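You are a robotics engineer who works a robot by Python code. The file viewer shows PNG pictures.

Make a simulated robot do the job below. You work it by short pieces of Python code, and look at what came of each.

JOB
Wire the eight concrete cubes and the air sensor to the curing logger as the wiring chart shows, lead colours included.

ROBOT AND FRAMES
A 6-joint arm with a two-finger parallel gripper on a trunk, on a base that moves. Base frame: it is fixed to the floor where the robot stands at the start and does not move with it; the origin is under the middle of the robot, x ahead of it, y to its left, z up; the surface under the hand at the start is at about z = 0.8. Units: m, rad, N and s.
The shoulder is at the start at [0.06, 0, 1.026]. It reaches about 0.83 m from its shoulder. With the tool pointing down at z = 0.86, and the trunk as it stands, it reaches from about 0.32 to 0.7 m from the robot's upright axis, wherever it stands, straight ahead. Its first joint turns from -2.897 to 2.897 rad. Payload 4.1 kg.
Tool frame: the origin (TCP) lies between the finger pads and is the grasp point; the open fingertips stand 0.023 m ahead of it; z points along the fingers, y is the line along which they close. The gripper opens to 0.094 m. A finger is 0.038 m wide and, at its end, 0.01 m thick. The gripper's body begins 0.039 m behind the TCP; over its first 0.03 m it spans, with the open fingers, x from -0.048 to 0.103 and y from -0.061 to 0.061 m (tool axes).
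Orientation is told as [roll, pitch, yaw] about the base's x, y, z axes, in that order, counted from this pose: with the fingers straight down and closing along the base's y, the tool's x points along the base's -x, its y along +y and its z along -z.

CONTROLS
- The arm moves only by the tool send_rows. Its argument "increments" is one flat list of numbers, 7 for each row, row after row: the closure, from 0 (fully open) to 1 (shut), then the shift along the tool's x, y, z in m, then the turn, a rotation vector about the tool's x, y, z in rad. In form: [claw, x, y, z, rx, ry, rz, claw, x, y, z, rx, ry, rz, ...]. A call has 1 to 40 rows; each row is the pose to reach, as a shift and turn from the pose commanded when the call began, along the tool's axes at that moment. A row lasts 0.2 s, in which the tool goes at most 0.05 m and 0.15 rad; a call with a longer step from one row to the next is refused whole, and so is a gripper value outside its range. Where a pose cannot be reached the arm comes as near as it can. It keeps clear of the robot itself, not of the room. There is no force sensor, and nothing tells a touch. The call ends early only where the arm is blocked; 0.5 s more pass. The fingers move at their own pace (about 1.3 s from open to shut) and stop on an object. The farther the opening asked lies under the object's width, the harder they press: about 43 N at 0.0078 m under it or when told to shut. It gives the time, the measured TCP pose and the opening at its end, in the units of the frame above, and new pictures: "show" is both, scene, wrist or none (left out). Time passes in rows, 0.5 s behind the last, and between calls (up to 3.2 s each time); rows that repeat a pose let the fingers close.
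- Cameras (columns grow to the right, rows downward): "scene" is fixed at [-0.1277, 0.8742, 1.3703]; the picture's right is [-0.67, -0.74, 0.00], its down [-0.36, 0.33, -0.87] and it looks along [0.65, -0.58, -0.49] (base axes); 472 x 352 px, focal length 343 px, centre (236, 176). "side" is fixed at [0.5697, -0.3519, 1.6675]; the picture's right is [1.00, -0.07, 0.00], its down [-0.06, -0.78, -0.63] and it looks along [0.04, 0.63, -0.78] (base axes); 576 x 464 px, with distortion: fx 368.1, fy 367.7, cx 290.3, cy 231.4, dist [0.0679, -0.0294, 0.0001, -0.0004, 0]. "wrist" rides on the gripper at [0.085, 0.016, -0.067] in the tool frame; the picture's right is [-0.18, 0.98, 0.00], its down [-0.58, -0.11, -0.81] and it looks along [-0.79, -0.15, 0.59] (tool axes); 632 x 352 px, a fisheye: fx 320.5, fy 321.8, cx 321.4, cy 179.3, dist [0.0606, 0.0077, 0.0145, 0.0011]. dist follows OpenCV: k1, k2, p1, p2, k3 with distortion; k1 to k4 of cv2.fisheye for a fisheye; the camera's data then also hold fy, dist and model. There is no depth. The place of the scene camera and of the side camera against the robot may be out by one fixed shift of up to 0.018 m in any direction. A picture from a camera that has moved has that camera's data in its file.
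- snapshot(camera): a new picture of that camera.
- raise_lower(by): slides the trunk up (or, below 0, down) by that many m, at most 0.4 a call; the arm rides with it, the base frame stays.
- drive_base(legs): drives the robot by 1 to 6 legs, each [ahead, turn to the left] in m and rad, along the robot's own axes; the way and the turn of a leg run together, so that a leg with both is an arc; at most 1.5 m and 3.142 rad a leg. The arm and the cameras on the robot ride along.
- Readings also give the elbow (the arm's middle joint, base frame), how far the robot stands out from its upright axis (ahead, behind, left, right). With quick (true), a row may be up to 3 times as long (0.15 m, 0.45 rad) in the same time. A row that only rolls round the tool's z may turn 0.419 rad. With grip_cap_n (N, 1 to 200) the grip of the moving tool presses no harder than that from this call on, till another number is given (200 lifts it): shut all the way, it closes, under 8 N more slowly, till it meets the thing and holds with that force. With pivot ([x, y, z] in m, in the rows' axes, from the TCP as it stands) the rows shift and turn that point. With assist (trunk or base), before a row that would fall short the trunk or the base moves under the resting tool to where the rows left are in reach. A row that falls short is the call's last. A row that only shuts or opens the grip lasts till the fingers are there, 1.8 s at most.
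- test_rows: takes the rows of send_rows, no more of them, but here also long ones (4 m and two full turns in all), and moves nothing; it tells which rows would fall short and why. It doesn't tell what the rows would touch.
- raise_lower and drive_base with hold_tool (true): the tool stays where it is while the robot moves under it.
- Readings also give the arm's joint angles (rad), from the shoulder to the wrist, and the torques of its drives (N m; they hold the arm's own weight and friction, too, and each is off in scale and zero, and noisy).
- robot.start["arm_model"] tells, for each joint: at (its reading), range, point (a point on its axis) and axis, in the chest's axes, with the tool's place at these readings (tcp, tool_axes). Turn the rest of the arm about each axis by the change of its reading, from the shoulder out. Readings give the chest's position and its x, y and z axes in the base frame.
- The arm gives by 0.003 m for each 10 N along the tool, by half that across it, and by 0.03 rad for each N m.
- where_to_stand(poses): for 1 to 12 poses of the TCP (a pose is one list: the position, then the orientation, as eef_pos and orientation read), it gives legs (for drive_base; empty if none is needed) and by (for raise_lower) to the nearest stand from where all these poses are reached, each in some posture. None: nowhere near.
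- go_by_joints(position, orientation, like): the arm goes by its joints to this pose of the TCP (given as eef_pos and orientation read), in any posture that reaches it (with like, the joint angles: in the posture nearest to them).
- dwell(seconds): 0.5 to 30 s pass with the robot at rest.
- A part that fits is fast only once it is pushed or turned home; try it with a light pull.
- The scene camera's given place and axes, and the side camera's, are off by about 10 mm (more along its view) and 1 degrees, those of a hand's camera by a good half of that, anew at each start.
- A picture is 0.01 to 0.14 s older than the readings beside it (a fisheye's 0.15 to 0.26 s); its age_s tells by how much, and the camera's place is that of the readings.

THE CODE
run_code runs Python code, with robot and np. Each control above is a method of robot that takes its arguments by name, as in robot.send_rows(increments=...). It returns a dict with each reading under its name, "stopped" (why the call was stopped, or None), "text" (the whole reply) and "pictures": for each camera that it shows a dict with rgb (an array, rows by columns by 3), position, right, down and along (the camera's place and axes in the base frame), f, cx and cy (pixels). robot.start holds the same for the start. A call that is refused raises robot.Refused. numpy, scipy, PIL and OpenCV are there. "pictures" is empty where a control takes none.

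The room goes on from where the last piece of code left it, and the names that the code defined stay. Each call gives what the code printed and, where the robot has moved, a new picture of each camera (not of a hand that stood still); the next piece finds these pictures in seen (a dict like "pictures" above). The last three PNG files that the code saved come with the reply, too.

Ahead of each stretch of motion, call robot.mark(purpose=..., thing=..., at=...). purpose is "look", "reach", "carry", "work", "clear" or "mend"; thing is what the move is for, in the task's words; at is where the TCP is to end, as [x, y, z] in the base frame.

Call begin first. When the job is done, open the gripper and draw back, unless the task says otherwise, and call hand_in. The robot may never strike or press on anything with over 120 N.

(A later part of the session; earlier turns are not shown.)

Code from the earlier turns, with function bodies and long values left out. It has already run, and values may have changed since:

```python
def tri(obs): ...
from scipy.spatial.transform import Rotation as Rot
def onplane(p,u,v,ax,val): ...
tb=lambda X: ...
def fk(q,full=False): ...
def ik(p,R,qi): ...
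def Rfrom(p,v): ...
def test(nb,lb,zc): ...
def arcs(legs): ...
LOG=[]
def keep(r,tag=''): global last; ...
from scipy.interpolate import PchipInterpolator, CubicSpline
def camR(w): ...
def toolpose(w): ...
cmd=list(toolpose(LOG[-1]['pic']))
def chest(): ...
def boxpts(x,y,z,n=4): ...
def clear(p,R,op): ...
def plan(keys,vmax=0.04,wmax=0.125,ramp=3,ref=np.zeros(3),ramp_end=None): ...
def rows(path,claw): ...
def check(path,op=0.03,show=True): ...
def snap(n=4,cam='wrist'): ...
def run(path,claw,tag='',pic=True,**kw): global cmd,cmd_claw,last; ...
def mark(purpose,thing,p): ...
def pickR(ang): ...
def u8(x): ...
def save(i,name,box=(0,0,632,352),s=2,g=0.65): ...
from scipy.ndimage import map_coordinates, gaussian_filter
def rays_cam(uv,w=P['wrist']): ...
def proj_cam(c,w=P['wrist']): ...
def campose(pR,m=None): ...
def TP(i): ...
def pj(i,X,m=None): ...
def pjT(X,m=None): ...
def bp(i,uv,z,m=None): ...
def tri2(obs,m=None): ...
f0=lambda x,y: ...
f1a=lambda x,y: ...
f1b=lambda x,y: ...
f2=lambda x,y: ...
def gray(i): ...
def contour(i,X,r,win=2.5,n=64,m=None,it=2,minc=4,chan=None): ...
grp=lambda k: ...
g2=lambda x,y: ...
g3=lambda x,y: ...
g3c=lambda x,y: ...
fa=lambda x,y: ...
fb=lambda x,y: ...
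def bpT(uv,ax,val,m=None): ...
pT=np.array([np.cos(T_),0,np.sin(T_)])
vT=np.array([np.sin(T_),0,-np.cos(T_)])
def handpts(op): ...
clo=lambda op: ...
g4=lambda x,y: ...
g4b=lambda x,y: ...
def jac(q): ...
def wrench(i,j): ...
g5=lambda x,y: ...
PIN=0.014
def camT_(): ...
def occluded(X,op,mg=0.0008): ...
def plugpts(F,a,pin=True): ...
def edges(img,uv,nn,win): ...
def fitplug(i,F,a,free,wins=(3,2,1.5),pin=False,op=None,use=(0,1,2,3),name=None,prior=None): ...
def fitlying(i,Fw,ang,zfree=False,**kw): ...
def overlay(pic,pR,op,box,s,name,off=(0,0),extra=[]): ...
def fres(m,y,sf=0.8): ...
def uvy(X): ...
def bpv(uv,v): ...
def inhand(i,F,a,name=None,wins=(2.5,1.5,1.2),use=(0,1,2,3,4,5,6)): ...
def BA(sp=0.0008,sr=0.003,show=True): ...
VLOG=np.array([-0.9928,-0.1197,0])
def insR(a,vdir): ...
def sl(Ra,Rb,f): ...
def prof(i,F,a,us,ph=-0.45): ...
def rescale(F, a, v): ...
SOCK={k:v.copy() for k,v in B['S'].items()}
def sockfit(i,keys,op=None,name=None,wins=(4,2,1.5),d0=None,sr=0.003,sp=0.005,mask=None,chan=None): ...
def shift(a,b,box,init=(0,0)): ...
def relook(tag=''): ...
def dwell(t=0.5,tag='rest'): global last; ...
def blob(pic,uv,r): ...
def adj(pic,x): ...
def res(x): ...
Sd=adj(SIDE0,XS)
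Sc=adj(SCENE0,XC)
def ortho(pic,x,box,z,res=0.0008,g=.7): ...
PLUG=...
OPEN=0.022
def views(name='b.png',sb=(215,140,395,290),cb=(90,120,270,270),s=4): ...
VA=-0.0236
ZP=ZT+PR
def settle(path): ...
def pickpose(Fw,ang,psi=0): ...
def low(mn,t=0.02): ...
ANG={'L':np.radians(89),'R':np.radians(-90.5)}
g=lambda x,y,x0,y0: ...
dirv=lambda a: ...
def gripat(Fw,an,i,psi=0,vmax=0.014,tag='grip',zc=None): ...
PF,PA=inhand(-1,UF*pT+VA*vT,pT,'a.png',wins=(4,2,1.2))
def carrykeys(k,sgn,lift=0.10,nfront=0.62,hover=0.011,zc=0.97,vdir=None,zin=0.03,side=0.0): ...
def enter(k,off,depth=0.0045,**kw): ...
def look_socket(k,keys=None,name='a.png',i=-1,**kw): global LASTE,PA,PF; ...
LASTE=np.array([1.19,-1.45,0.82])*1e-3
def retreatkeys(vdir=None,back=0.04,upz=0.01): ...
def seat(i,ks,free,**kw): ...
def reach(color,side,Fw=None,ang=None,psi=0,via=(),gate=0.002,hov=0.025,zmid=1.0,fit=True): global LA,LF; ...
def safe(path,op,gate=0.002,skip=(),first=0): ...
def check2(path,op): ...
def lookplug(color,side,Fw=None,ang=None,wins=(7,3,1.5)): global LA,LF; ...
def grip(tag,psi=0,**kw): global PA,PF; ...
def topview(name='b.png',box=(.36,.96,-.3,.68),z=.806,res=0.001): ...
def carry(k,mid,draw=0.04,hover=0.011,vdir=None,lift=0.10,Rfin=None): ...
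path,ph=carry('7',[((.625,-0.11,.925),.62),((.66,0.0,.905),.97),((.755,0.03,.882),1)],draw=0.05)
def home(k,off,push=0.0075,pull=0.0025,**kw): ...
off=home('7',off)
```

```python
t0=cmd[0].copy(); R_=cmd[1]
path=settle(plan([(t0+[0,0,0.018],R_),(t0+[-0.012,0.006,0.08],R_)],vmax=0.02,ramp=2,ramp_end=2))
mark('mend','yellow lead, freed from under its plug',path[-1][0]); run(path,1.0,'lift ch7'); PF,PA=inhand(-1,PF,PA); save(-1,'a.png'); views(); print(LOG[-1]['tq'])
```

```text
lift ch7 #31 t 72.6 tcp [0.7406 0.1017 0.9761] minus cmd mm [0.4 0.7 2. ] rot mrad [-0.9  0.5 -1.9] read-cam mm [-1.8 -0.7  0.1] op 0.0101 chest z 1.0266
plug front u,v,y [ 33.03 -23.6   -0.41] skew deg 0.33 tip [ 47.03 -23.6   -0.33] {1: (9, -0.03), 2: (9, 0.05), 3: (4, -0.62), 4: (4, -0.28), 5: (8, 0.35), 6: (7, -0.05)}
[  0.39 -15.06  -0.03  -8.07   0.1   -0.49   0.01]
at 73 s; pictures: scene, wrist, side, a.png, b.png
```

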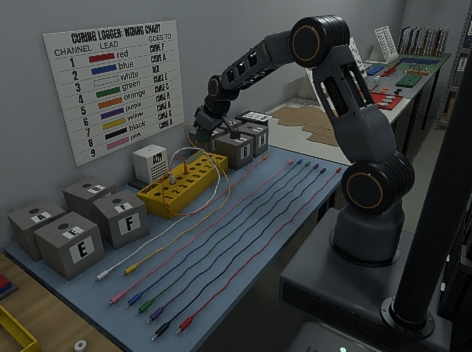

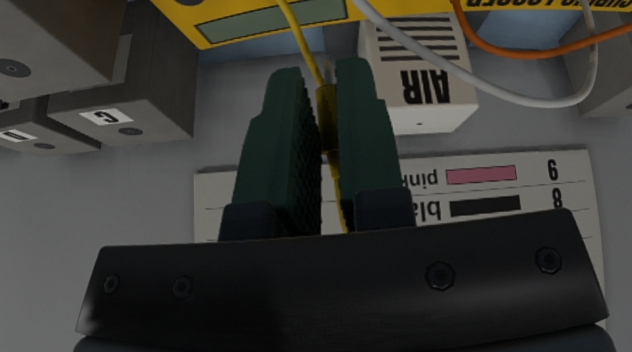

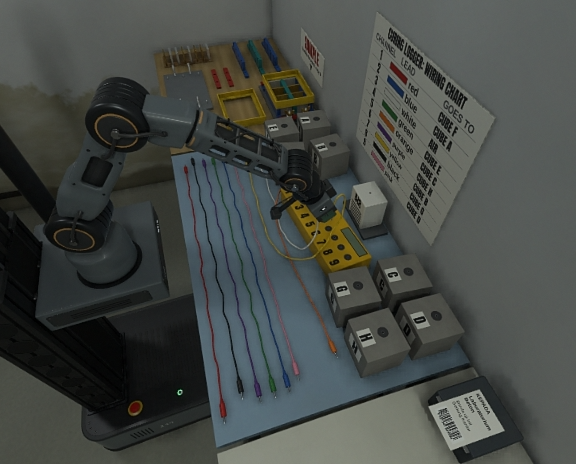

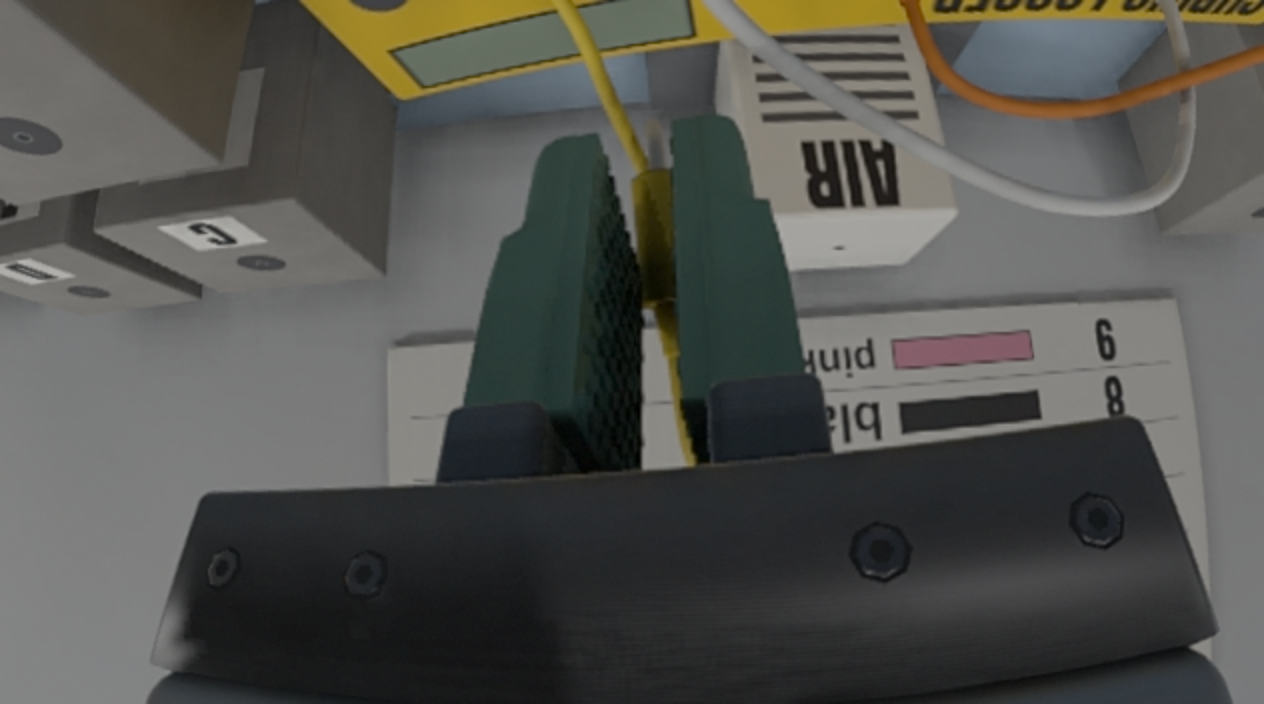

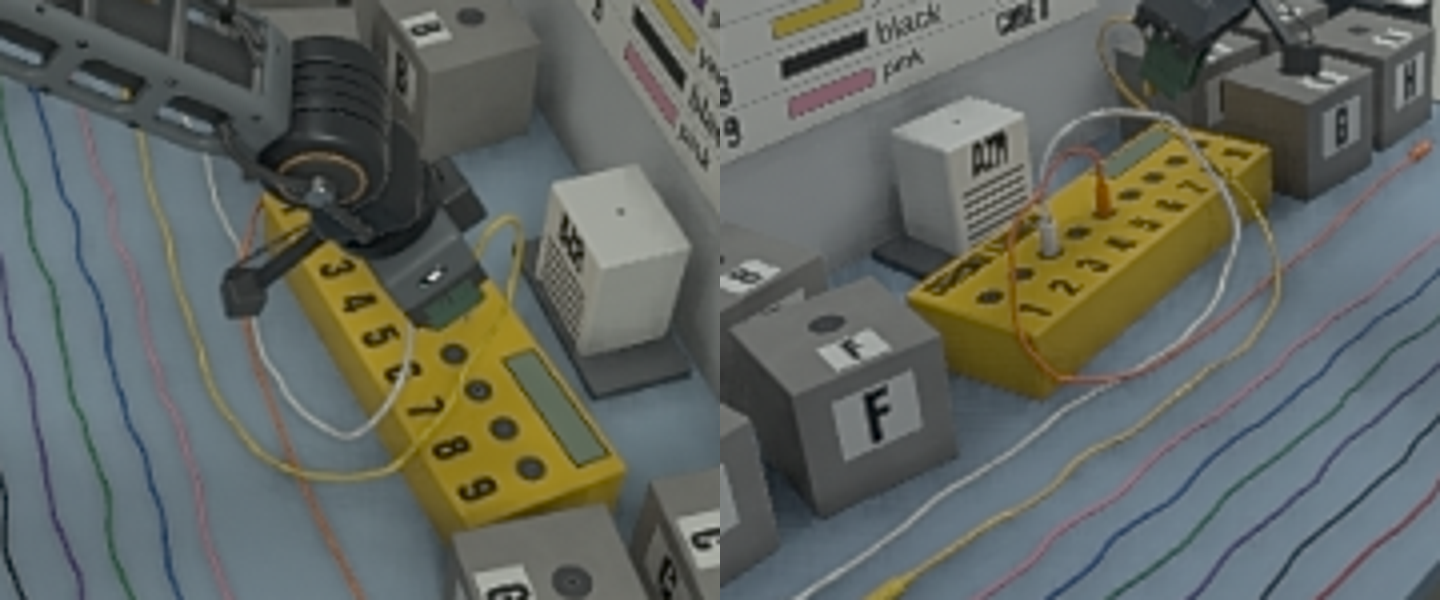

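```python
def cable3d(sp,cp_,so=(215,140),co=(90,120),s=4,xo=720):
    A=[(so[0]+x/s-.5,so[1]+y/s-.5) for x,y in sp]; Bq=np.array([(co[0]+(x-xo)/s-.5,co[1]+y/s-.5) for x,y in cp_])
    t=np.linspace(0,len(Bq)-1,200); Bd=CubicSpline(np.arange(len(Bq)),Bq)(t); out=[]
    for a in A:
        r=[tri([(Sd,*a),(Sc,*b)]) for b in Bd]; e=np.array([x[1][0] for x in r]); js=[j for j in range(1,199) if e[j]<=e[j-1] and e[j]<e[j+1] and e[j]<0.004]
        print([(round(t[j],1),tb(r[j][0]).round(3).tolist()) for j in js])
cable3d([(520,225),(515,280),(490,325),(465,385),(440,430),(400,467),(340,478),(280,462)],[(1130,20),(1103,40),(1110,70),(1140,103),(1190,140),(1230,180),(1270,235),(1278,280),(1255,335),(1200,375)])
print(cmd[0]+cmd[1]@(PF+PIN*PA))
```

```text
[(np.float64(0.8), [0.799, 0.117, 0.991])]
[(np.float64(2.2), [0.799, 0.109, 0.95])]
[(np.float64(3.1), [0.78, 0.098, 0.925])]
[(np.float64(3.9), [0.756, 0.076, 0.896])]
[(np.float64(4.6), [0.735, 0.063, 0.871])]
[(np.float64(5.3), [0.707, 0.06, 0.844])]
[(np.float64(6.0), [0.67, 0.076, 0.826])]
[(np.float64(7.1), [0.638, 0.112, 0.81]), (np.float64(7.6), [0.64, 0.124, 0.791]), (np.float64(8.2), [0.646, 0.143, 0.764])]
[0.76381506 0.10261509 0.92709426]
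at 73 s; pictures: none, as the robot has not moved
```

```python
def yawv(v,deg): return Rot.from_euler('z',deg,degrees=True).apply(v)
tipT=PF+PIN*PA; Ra=insR(PA,yawv(VLOG,-45)); Xa=np.array([0.755,0.135,0.925])
path=settle(plan([(Xa-Ra@tipT,Ra)],vmax=0.03,wmax=0.13,ramp=2,ramp_end=2,ref=tipT)); safe(path,0.011)
mark('mend','yellow lead, loop swung clear of channel 7',path[-1][0]); run(path,1.0,'swing'); save(-1,'a.png'); views();
```

```text
10 rows; ik err 0.0000 max dq [0.03 0.01 0.02 0.13 0.05 0.25] q5 min 0.51 q end [ 0.01  0.5   1.64 -0.48  0.68  1.  ] {}
swing #32 t 75.1 tcp [0.7357 0.15   0.9718] minus cmd mm [-1.1 -0.  -0.2] rot mrad [-8.1  3.  -1.1] read-cam mm [-0.9 -1.8  0.6] op 0.0101 chest z 1.0266
at 75 s; pictures: scene, wrist, side, a.png, b.png
```

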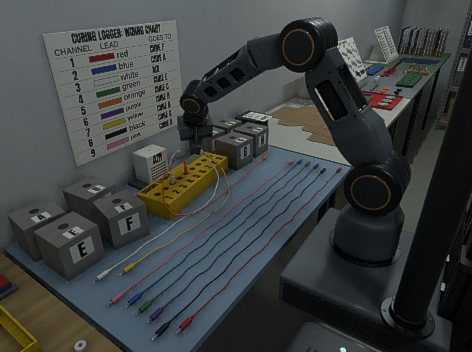

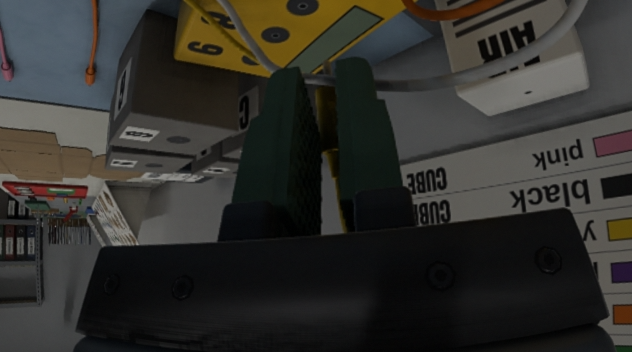

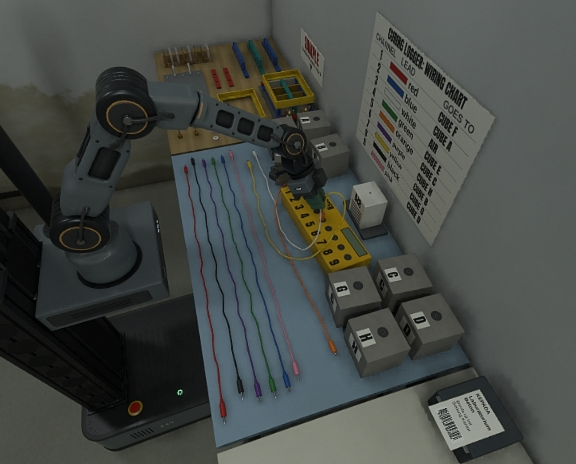

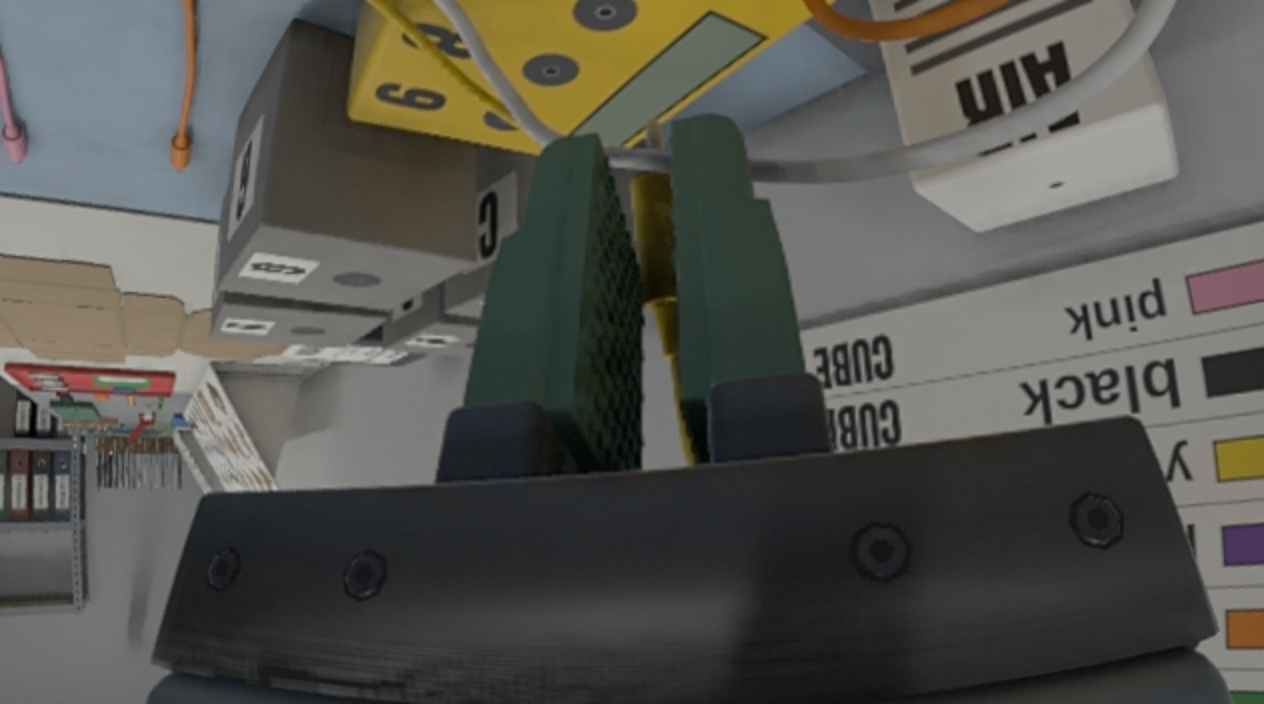

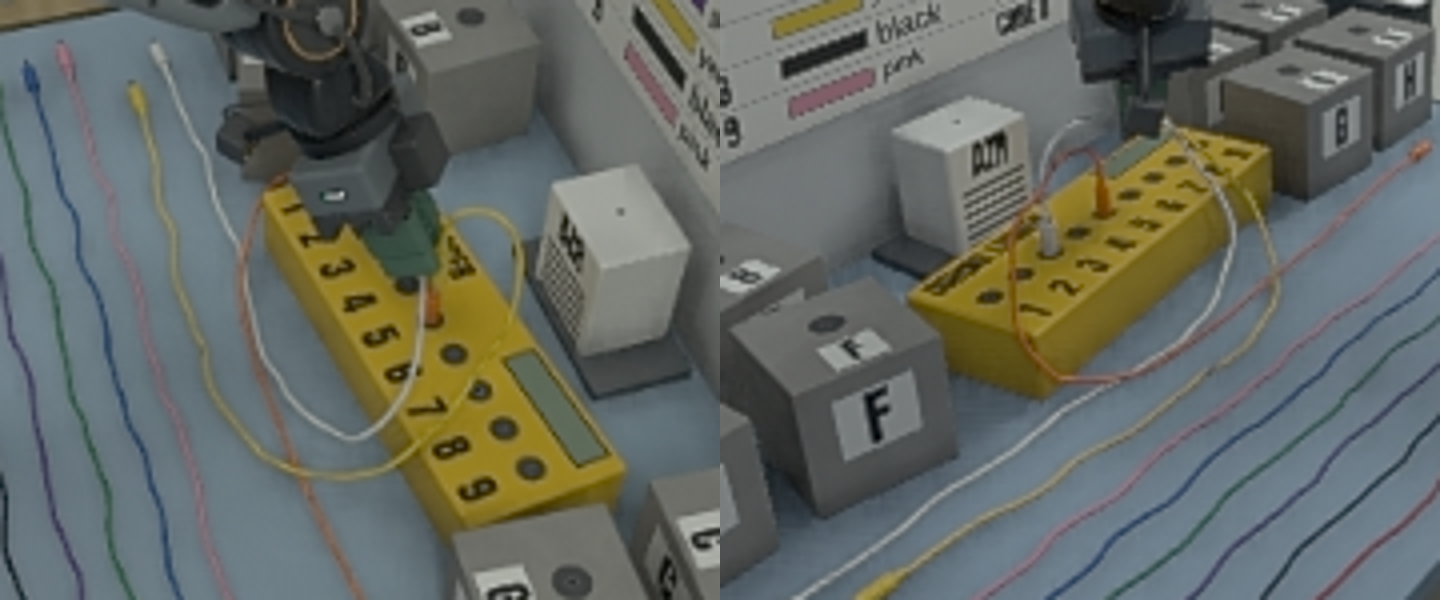

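```python
V7=yawv(VLOG,-25); Ri=insR(PA,V7); Xh=SOCK['7']+[-0.0008,0.001,0.012]
path=settle(plan([(Xh+[0.004,-0.002,0.04]-Ri@tipT,Ri),(Xh-Ri@tipT,Ri)],vmax=0.02,wmax=0.12,ramp=2,ramp_end=3,ref=tipT)); safe(path,0.011)
mark('carry','yellow lead to channel 7',path[-1][0]-[0,0,0.026]); run(path,1.0,'hover ch7'); off=look_socket('7',wins=(6,3,1.5)); views();
```

```text
9 rows; ik err 0.0000 max dq [0.05 0.03 0.02 0.12 0.05 0.24] q5 min 0.43 q end [ 0.16  0.61  1.64 -0.21  0.43  0.35] {}
hover ch7 #33 t 77.2 tcp [0.7524 0.1037 0.9181] minus cmd mm [-1.4 -0.5  0.5] rot mrad [-1.6  1.9 -0.9] read-cam mm [-0.3 -0.7 -0.6] op 0.0101 chest z 1.0266
plug front u,v,y [ 32.99 -23.6   -0.51] skew deg 0.37 tip [ 46.99 -23.6   -0.42] {1: (7, 0.07), 2: (6, 0.11), 3: (3, -0.42), 4: (4, 0.06), 5: (1, 1.06), 6: (7, 0.03)}
 sockfit #33 d [ 2.3 -0.2  0.1 -0.9 -1.   3.5] {'7': (72, 0.1), '6': (37, 0.07), '8': (47, 0.09), '9': (72, 0.13)}
socket-tip [ -0.12  -0.1  -12.7 ] socket-front z -26.70 pose-cmd [ 0.96 -0.76  0.66] axis [-0.001 -0.002 -1.   ] tq [  0.9  -16.47  -0.03  -7.17  -0.09  -0.62  -0.01]
at 77 s; pictures: scene, wrist, side, a.png, b.png
```

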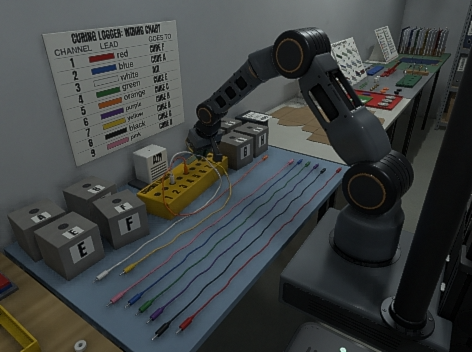

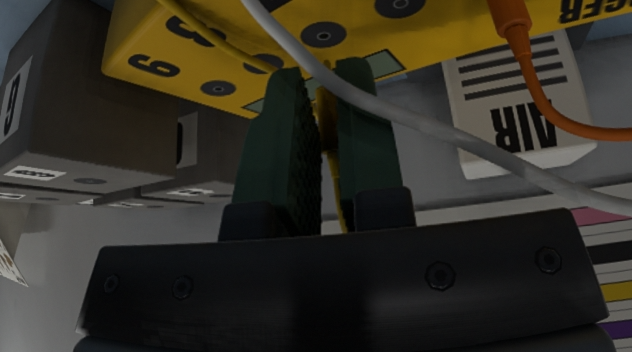

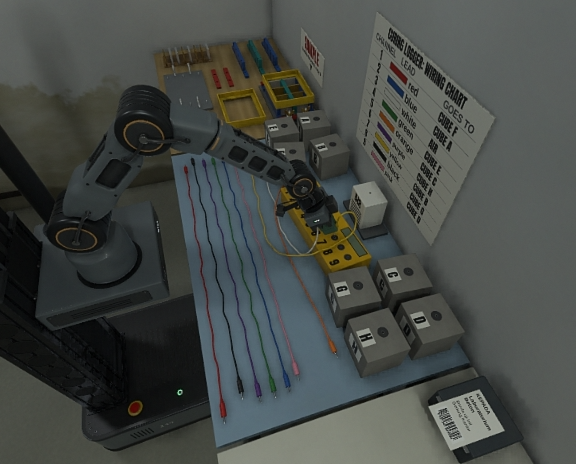

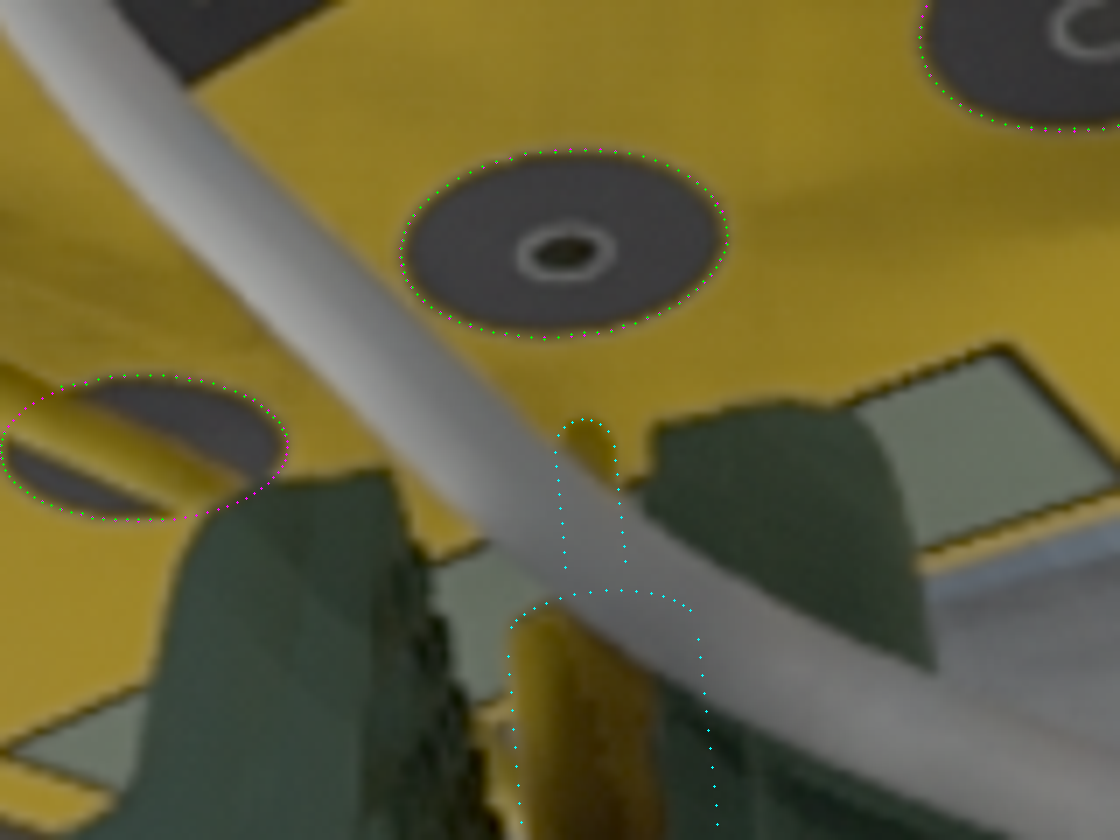

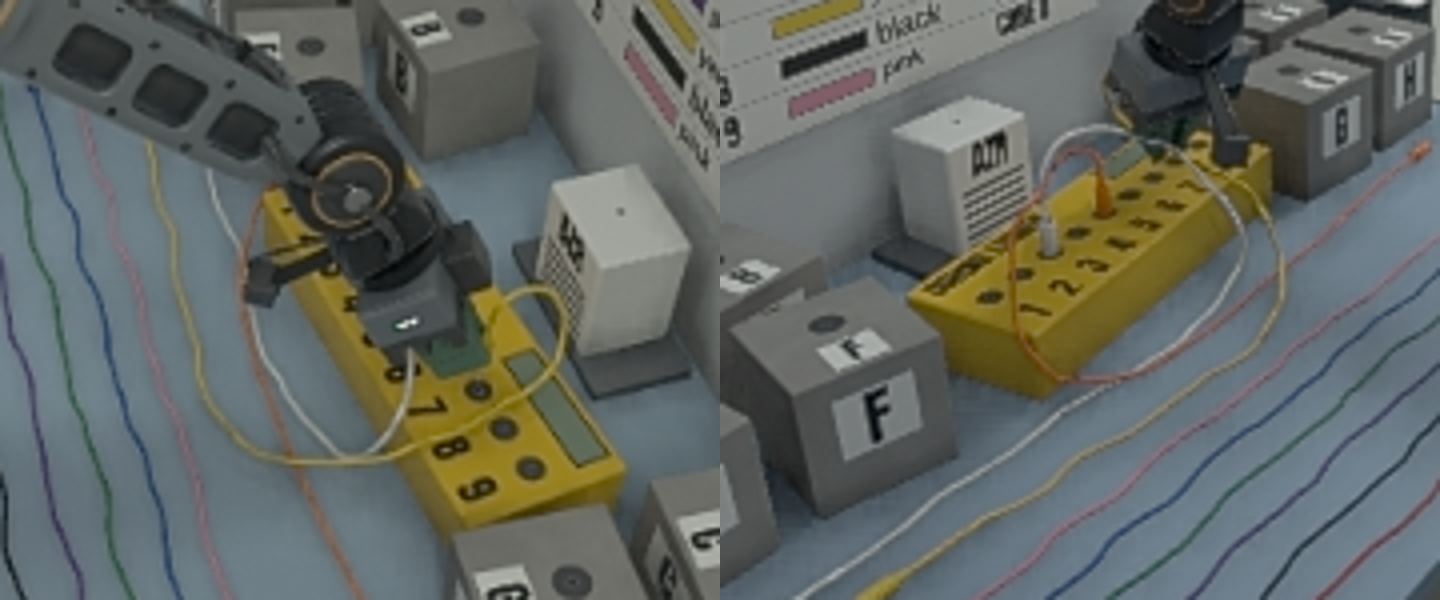

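```python
mark('work','yellow lead into channel 7',cmd[0]+off-[0,0,0.014])
off=enter('7',off+[0.0,0,0],depth=0.005)
if off[2]>0.0025 and np.hypot(*off[:2])<0.0013: off=home('7',off)
```

```text
enter 7 #34 t 78.5 tcp [0.753  0.1047 0.9013] minus cmd mm [-0.6  0.5  1.5] rot mrad [-3.  -3.2 -2. ] read-cam mm [-1.  -1.6  1.1] op 0.0101 chest z 1.0255
plug front u,v,y [ 32.67 -23.6   -0.51] skew deg 0.4 tip [ 46.67 -23.6   -0.41] {1: (7, -0.0), 3: (4, 0.04), 4: (4, -0.55), 5: (3, 0.15)}
 sockfit #34 d [ 1.7 -1.3  0.4 -0.9  2.5  2.7] {'7': (14, 0.08), '6': (72, 0.08), '8': (24, 0.15), '9': (72, 0.16)}
socket-tip [-0.15  0.14  3.37] socket-front z -10.63 pose-cmd [ 1.05 -0.81  1.92] axis [ 0.001 -0.003 -1.   ] tq [  0.35 -14.43  -0.09  -5.74  -0.09  -0.36   0.03]
home+pull 7 #35 t 80.7 tcp [0.7536 0.1037 0.8934] minus cmd mm [ 0.1 -0.5 -0.2] rot mrad [-1.3  0.7 -1. ] read-cam mm [-0.7 -0.7 -0.5] op 0.0101 chest z 1.0254
plug front u,v,y [ 33.15 -23.6   -0.57] skew deg -1.92 tip [ 47.14 -23.6   -1.04] {1: (8, 0.06), 2: (3, -0.02), 3: (5, 0.0), 5: (1, -0.14)}
 sockfit #35 d [ 1.3 -0.4 -1.8 -3.1  0.3 -1.1] {'7': (6, 0.27), '4': (27, 0.09), '6': (72, 0.08), '9': (72, 0.16)}
socket-tip [-0.1   0.89 14.01] socket-front z 0.02 pose-cmd [ 1.38 -0.94 -2.01] axis [-0.013 -0.042 -0.999] tq [  0.24 -17.19  -0.08  -7.78  -0.07  -0.57  -0.01]
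at 81 s; pictures: scene, wrist, side, a.png
```

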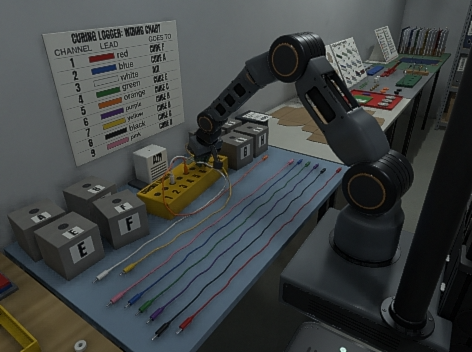

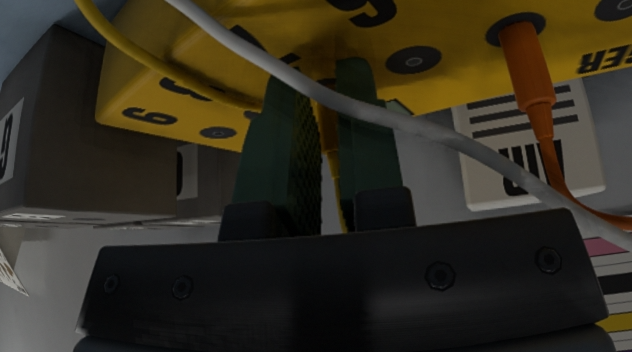

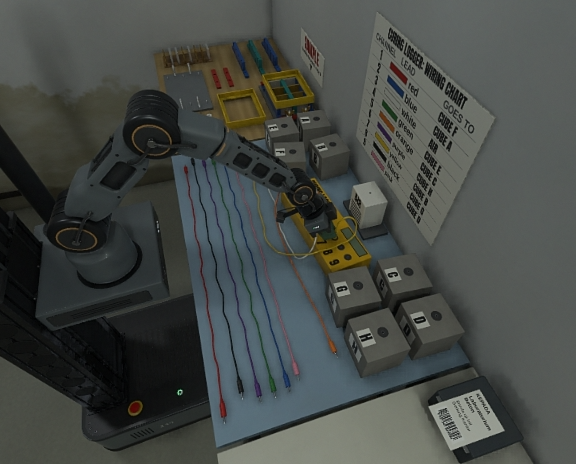

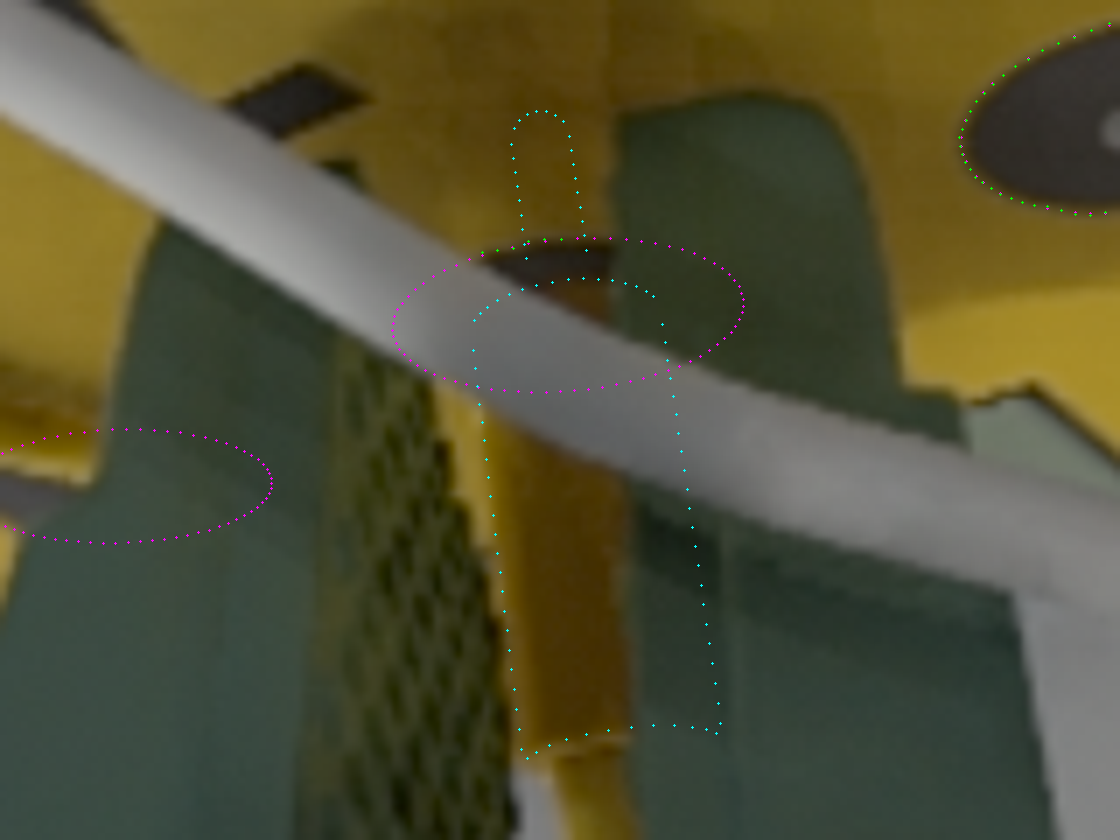

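```python
FULL=['3','5','7']
def release(thing,d=0.085,extra=(0,0,0.03),op=OPEN):
    zt=cmd[1][:,2]; keys=[(cmd[0]-0.04*zt,cmd[1]),(cmd[0]-d*zt+np.array(extra),cmd[1])]
    path=[(cmd[0].copy(),cmd[1])]+plan(keys,vmax=0.03,ramp=2,ramp_end=1)
    mark('clear',thing,keys[-1][0]); run(path,clo(op),'released')
release('yellow lead in channel 7'); views(); topview('c.png',(.36,.96,-.3,.68));
```

```text
released #36 t 83.6 tcp [0.7162 0.1181 0.9997] minus cmd mm [-0.8  1.4  0.3] rot mrad [-1.1  1.4 -0.5] read-cam mm [-0.5 -0.9 -0.1] op 0.0222 chest z 1.0254
at 84 s; pictures: scene, wrist, side, b.png, c.png
```

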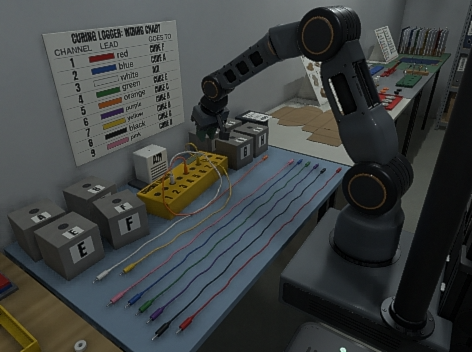

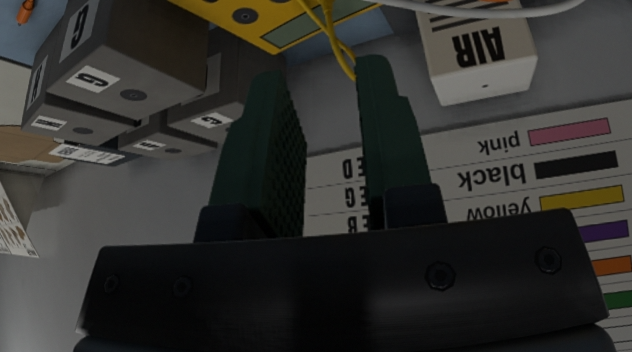

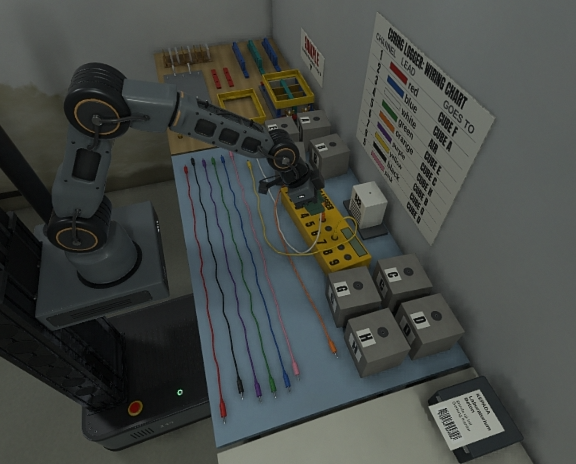

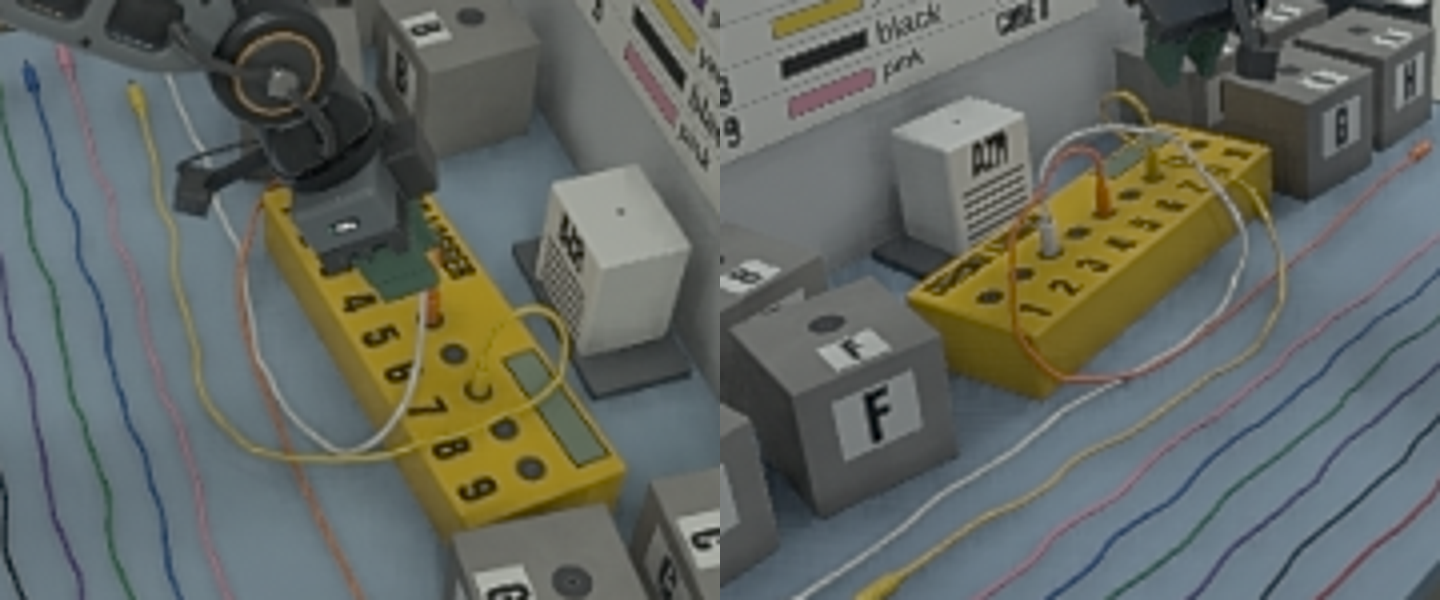

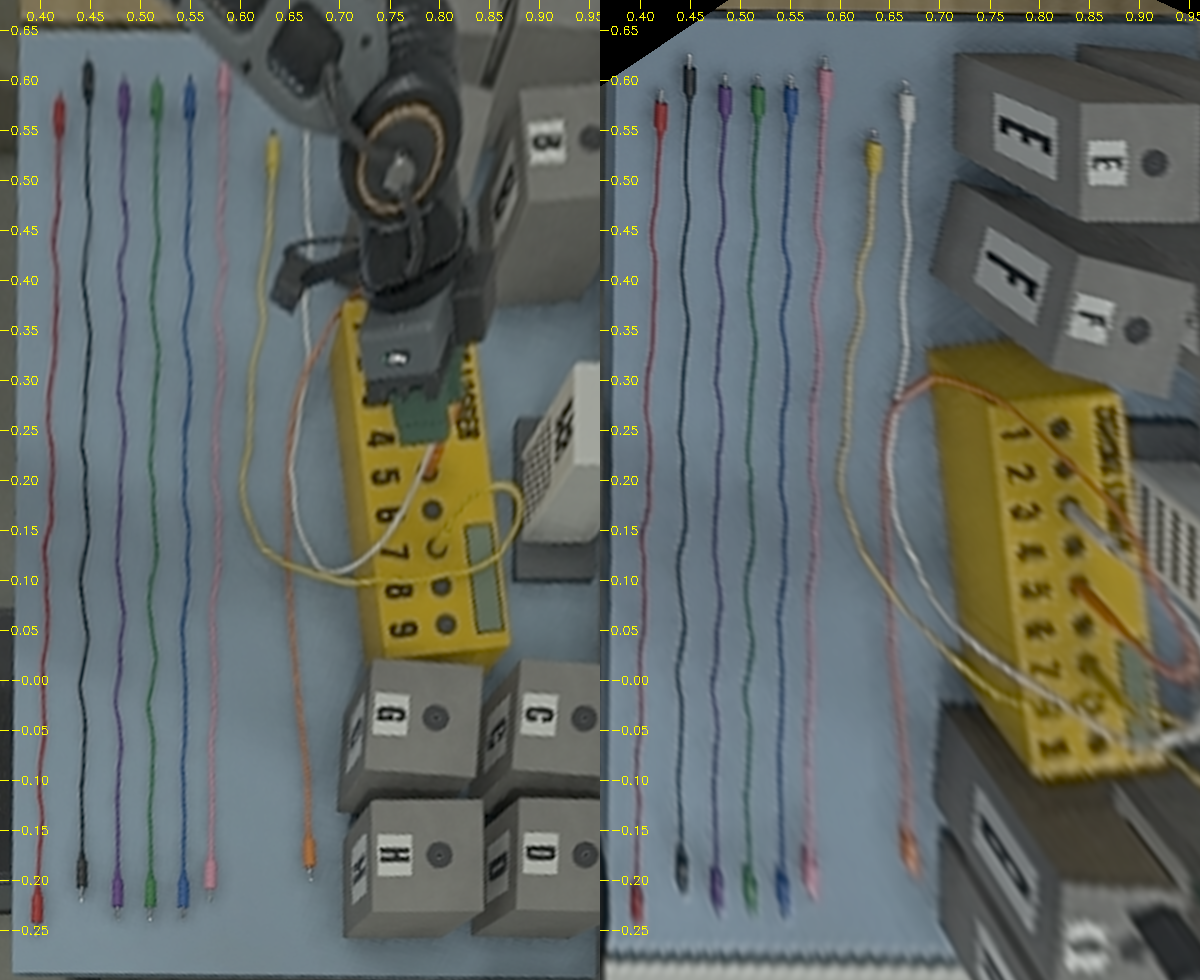

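```python
PLUG['yellow']['L']=(.633,.540); PLUG['white']['L']=(.667,.586); PLUG['orange']['R']=(.669,-.190)
path,pg=reach('pink','L',via=[((0.64,0.22,1.03),.25),((0.585,0.43,1.0),.72)]); safe(path,OPEN)
mark('reach','pink lead, left plug',pg); run(path,clo(OPEN),'hover pink L'); lookplug('pink','L',np.array(PLUG['pink']['L'])+[-0.002,0.002])
```

```text
21 rows; ik err 0.0000 max dq [0.05 0.1  0.03 0.19 0.1  0.08] q5 min 0.56 q end [-0.5   0.83  1.8   1.79  0.9   0.57] {}
hover pink L #37 t 88.1 tcp [0.5843 0.5769 0.8556] minus cmd mm [ 0.3 -0.5  1. ] rot mrad [-1.2 -1.2  5.8] read-cam mm [-0.6 -0.4 -0. ] op 0.0222 chest z 1.0254
plug [0.5833 0.6122 0.806 ] 88.6 [[ 35.4 -49.6  -1.4]] {0: (4, 1.15), 1: (22, -0.06), 2: (16, -0.06)}
at 88 s; pictures: scene, wrist, side, a.png
```

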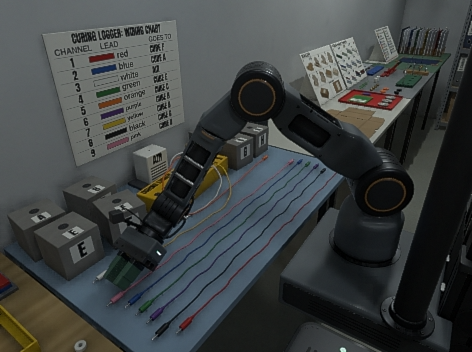

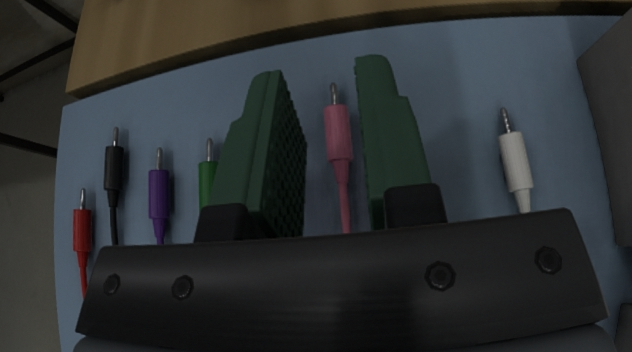

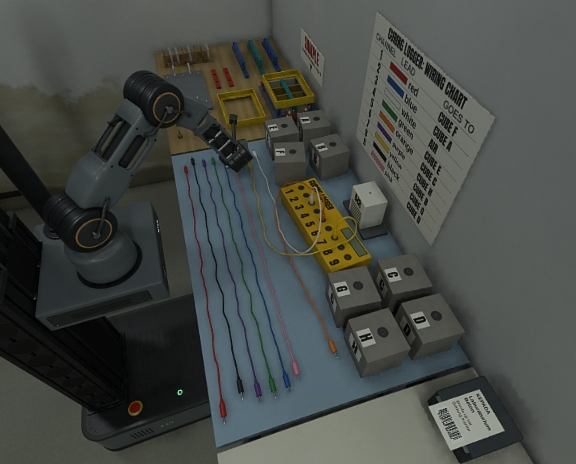

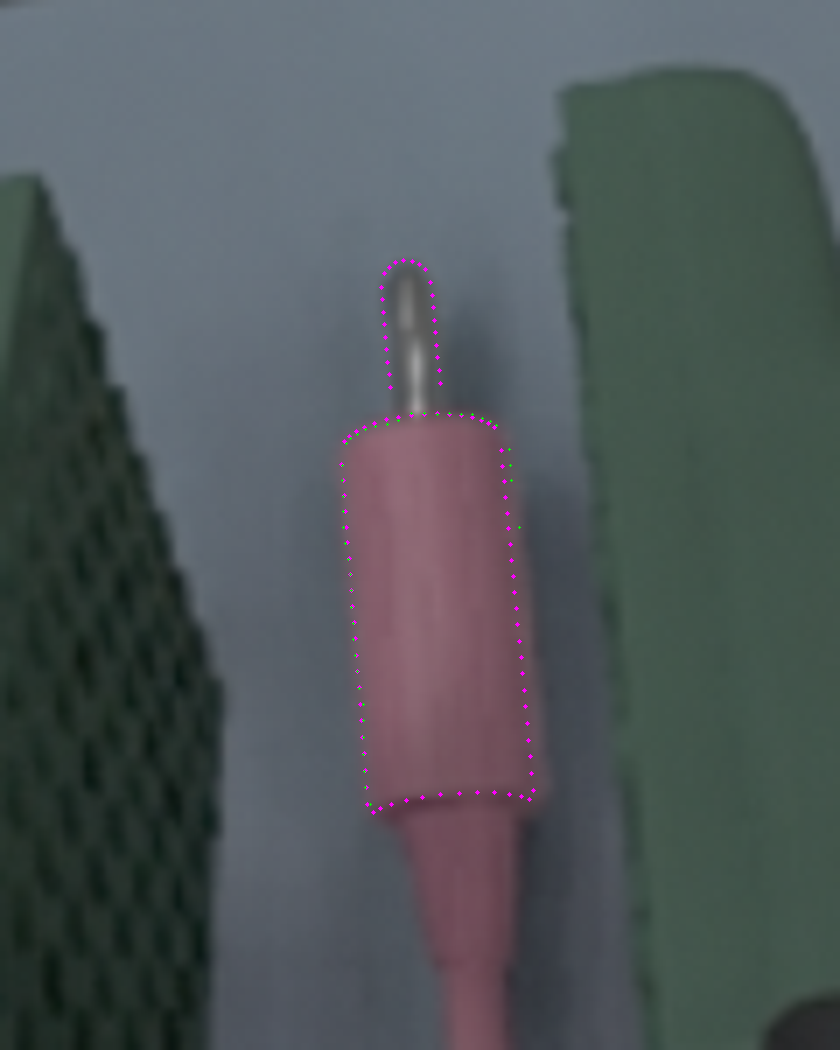

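```python
PR=0.00572; ZC=0.8278
lookplug('pink','L',LF,LA,wins=(3,2,1.5)); grip('grip pink L')
```

```text
plug [0.5836 0.612  0.806 ] 89.8 [[ 35.2 -49.6  -1.2]] {0: (22, 0.24), 1: (22, -0.65), 2: (16, 0.01)}
grip pink L #38 t 89.9 tcp [0.5806 0.5797 0.8278] minus cmd mm [-2.5  0.1 -0. ] rot mrad [-1.5 -2.6 -3.5] read-cam mm [ 0.6 -1.4  0.4] op 0.0101 chest z 1.0254
tq [  0.56 -17.15   0.01  -5.22   0.45   0.8   -0.03] before [  0.34 -16.7   -0.01  -5.18   0.56   0.66  -0.05]
plug front u,v,y [ 33.19 -23.6   -0.33] skew deg 1.61 tip [ 47.18 -23.6    0.07] {1: (8, -0.11), 2: (9, -0.08), 5: (9, 0.13), 6: (7, 0.45)}
at 90 s; pictures: scene, wrist, side, a.png
```

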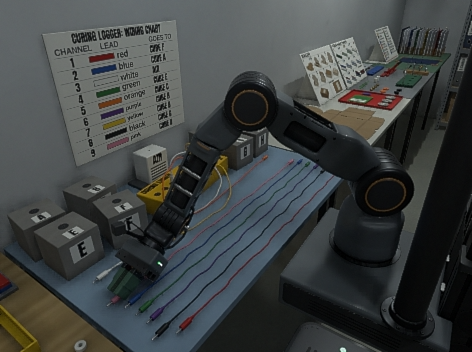

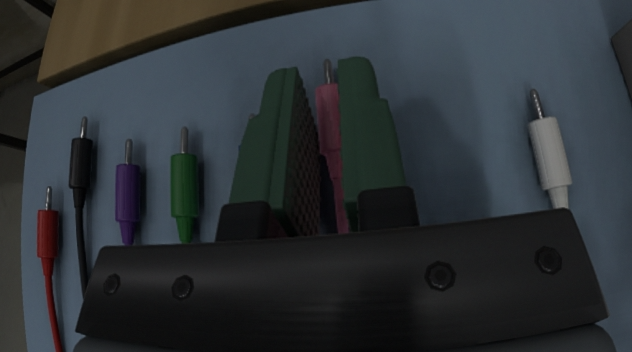

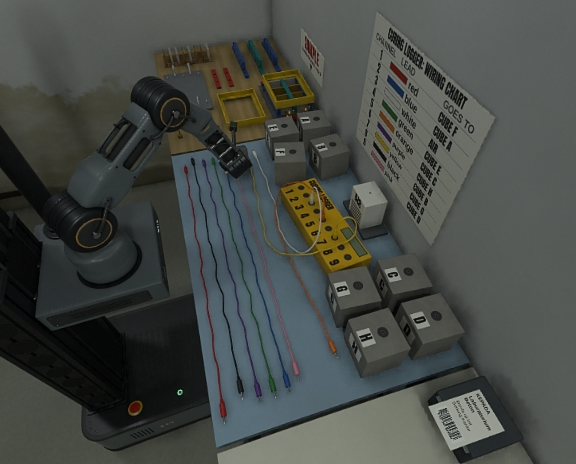

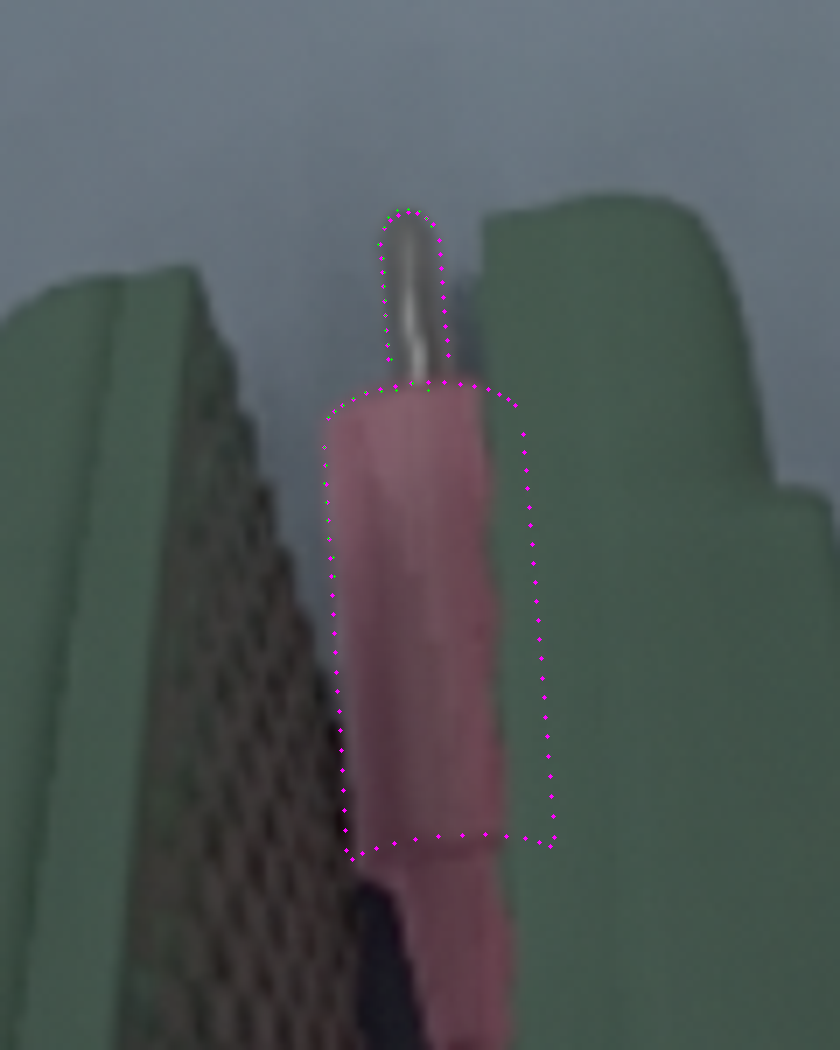

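```python
def applen(i,F,a):
    img=LOG[i]['pic']['rgb']; c,_=camT_(); e=F-c; e=e-a*(e@a); e/=np.linalg.norm(e); n=np.cross(a,e); n=n if n[1]>0 else -n
    def pr(us):
        o=[]
        for p_ in np.linspace(-.45,.1,8):
            uv=pjT(F+us[:,None]*a+PR*(np.sin(p_)*n-np.cos(p_)*e)); o.append(np.stack([map_coordinates(img[...,k].astype(float),[uv[:,1],uv[:,0]],order=3) for k in range(3)],1))
        return np.mean(o,0)
    us=np.arange(-28.5,-23.5,.05)*1e-3; g=gaussian_filter(pr(us).sum(1),3); d2=np.gradient(np.gradient(g)); ur=us[np.argmax(d2[6:-6])+6]
    L_=-ur*1e3; return round(L_,2),round(float(d2.max()*100),1)
for i in (19,27,38):
    F,a=inhand(i,0.033*pT+VA*vT,pT,use=(0,1,2,4,5,6),wins=(4,2,1.2)); print(i,applen(i,F,a),LOG[i]['pos'][2],TP(i)[0][2].round(4))
    # table height seen from the neighbours
for i,pl in [(27,[('blue','R'),('green','R')]),(38,[('green','L'),('purple','L'),('black','L'),('white','L')])]:
    print(i,[fitlying(i,(*PLUG[c][s_],ZP),ANG[s_],False,wins=(8,4,2,1.5),use=(0,1,2))[0][:2].round(4).tolist() for c,s_ in pl])
for i,pl in [(26,[('blue','R'),('green','R')]),(37,[('purple','L'),('black','L'),('white','L')])]:
    print(i,[fitlying(i,(*PLUG[c][s_],ZP),ANG[s_],False,wins=(8,4,2,1.5),use=(0,1,2))[0][:2].round(4).tolist() for c,s_ in pl])
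```

```text
plug front u,v,y [ 32.03 -23.6   -0.37] skew deg -0.5 tip [ 46.03 -23.6   -0.49] {1: (8, -0.09), 2: (9, 0.17), 4: (3, -0.47), 5: (8, 0.11), 6: (6, -0.5)}
19 (np.float64(26.6), 22.8) 0.8307 0.83
plug front u,v,y [ 32.95 -23.6   -0.62] skew deg 0.13 tip [ 46.95 -23.6   -0.59] {1: (7, -0.03), 2: (9, -0.05), 4: (8, -0.33), 5: (9, 0.34), 6: (7, -0.04)}
27 (np.float64(26.1), 77.7) 0.8295 0.8292
plug front u,v,y [ 33.19 -23.6   -0.32] skew deg 1.61 tip [ 47.18 -23.6    0.07] {1: (8, -0.12), 2: (9, -0.07), 5: (9, 0.13), 6: (7, 0.45)}
38 (np.float64(27.1), 17.6) 0.8282 0.8278
27 [[0.5415, -0.2255], [0.5088, -0.2251]]
38 [[0.5188, 0.5938], [0.4824, 0.5943], [0.4467, 0.6137], [0.6632, 0.5884]]
26 [[0.5423, -0.2238], [0.5101, -0.2235]]
37 [[0.4831, 0.5942], [0.4472, 0.6137], [0.6645, 0.5885]]
at 90 s; pictures: none, as the robot has not moved
```

```python
PF=rescale(PF,PA,-0.0218); PA=pT.copy(); PF,PA=inhand(-1,PF,PA,use=(0,1,2,4,5,6)); PA=pT.copy()
path,ph=carry('9',[((.585,0.42,.93),.55),((.60,0.15,.925),.9),((.65,0.02,.905),1),((.745,0.018,.88),1)],draw=0.04); safe(path,0.011,first=1)
mark('carry','pink lead to channel 9',ph-[0,0,0.025]); run(path,1.0,'hover ch9'); off=look_socket('9',keys=list('9864'),wins=(6,3,1.5)); views();
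```

```text
plug front u,v,y [ 32.27 -21.8   -0.06] skew deg 1.45 tip [ 46.27 -21.8    0.29] {1: (8, -0.07), 2: (9, -0.03), 5: (9, 0.07), 6: (7, 0.09)}
[[0.583, 0.634, 0.814], [0.581, 0.654, 0.887], [0.58, 0.611, 0.916], [0.582, 0.501, 0.929], [0.587, 0.388, 0.929], [0.593, 0.276, 0.926], [0.599, 0.165, 0.925], [0.62, 0.06, 0.917], [0.701, 0.018, 0.891], [0.769, 0.021, 0.874], [0.785, 0.024, 0.87]]
30 {}
hover ch9 #39 t 96.4 tcp [0.7626 0.0209 0.916 ] minus cmd mm [-1.  -0.4  0.2] rot mrad [ 3.4 -0.3  3. ] read-cam mm [-0.   0.  -1.2] op 0.0098 chest z 1.0254
plug front u,v,y [ 32.26 -21.8    0.4 ] skew deg 0.95 tip [ 46.26 -21.8    0.63] {1: (10, 0.0), 2: (9, 0.03), 3: (3, -0.0), 5: (9, -0.01), 6: (6, -0.05)}
 sockfit #39 d [ 2.1 -1.1 -2.4 -0.9 -0.2  2. ] {'9': (72, 0.11), '8': (55, 0.12), '6': (47, 0.08)}
socket-tip [-1.06  0.66 -8.86] socket-front z -22.85 pose-cmd [ 1.14 -1.57 -2.18] axis [-0.002  0.019 -1.   ] tq [  0.74 -18.22   0.05  -7.33   0.29  -0.54  -0.04]
at 97 s; pictures: scene, wrist, side, a.png, b.png
```

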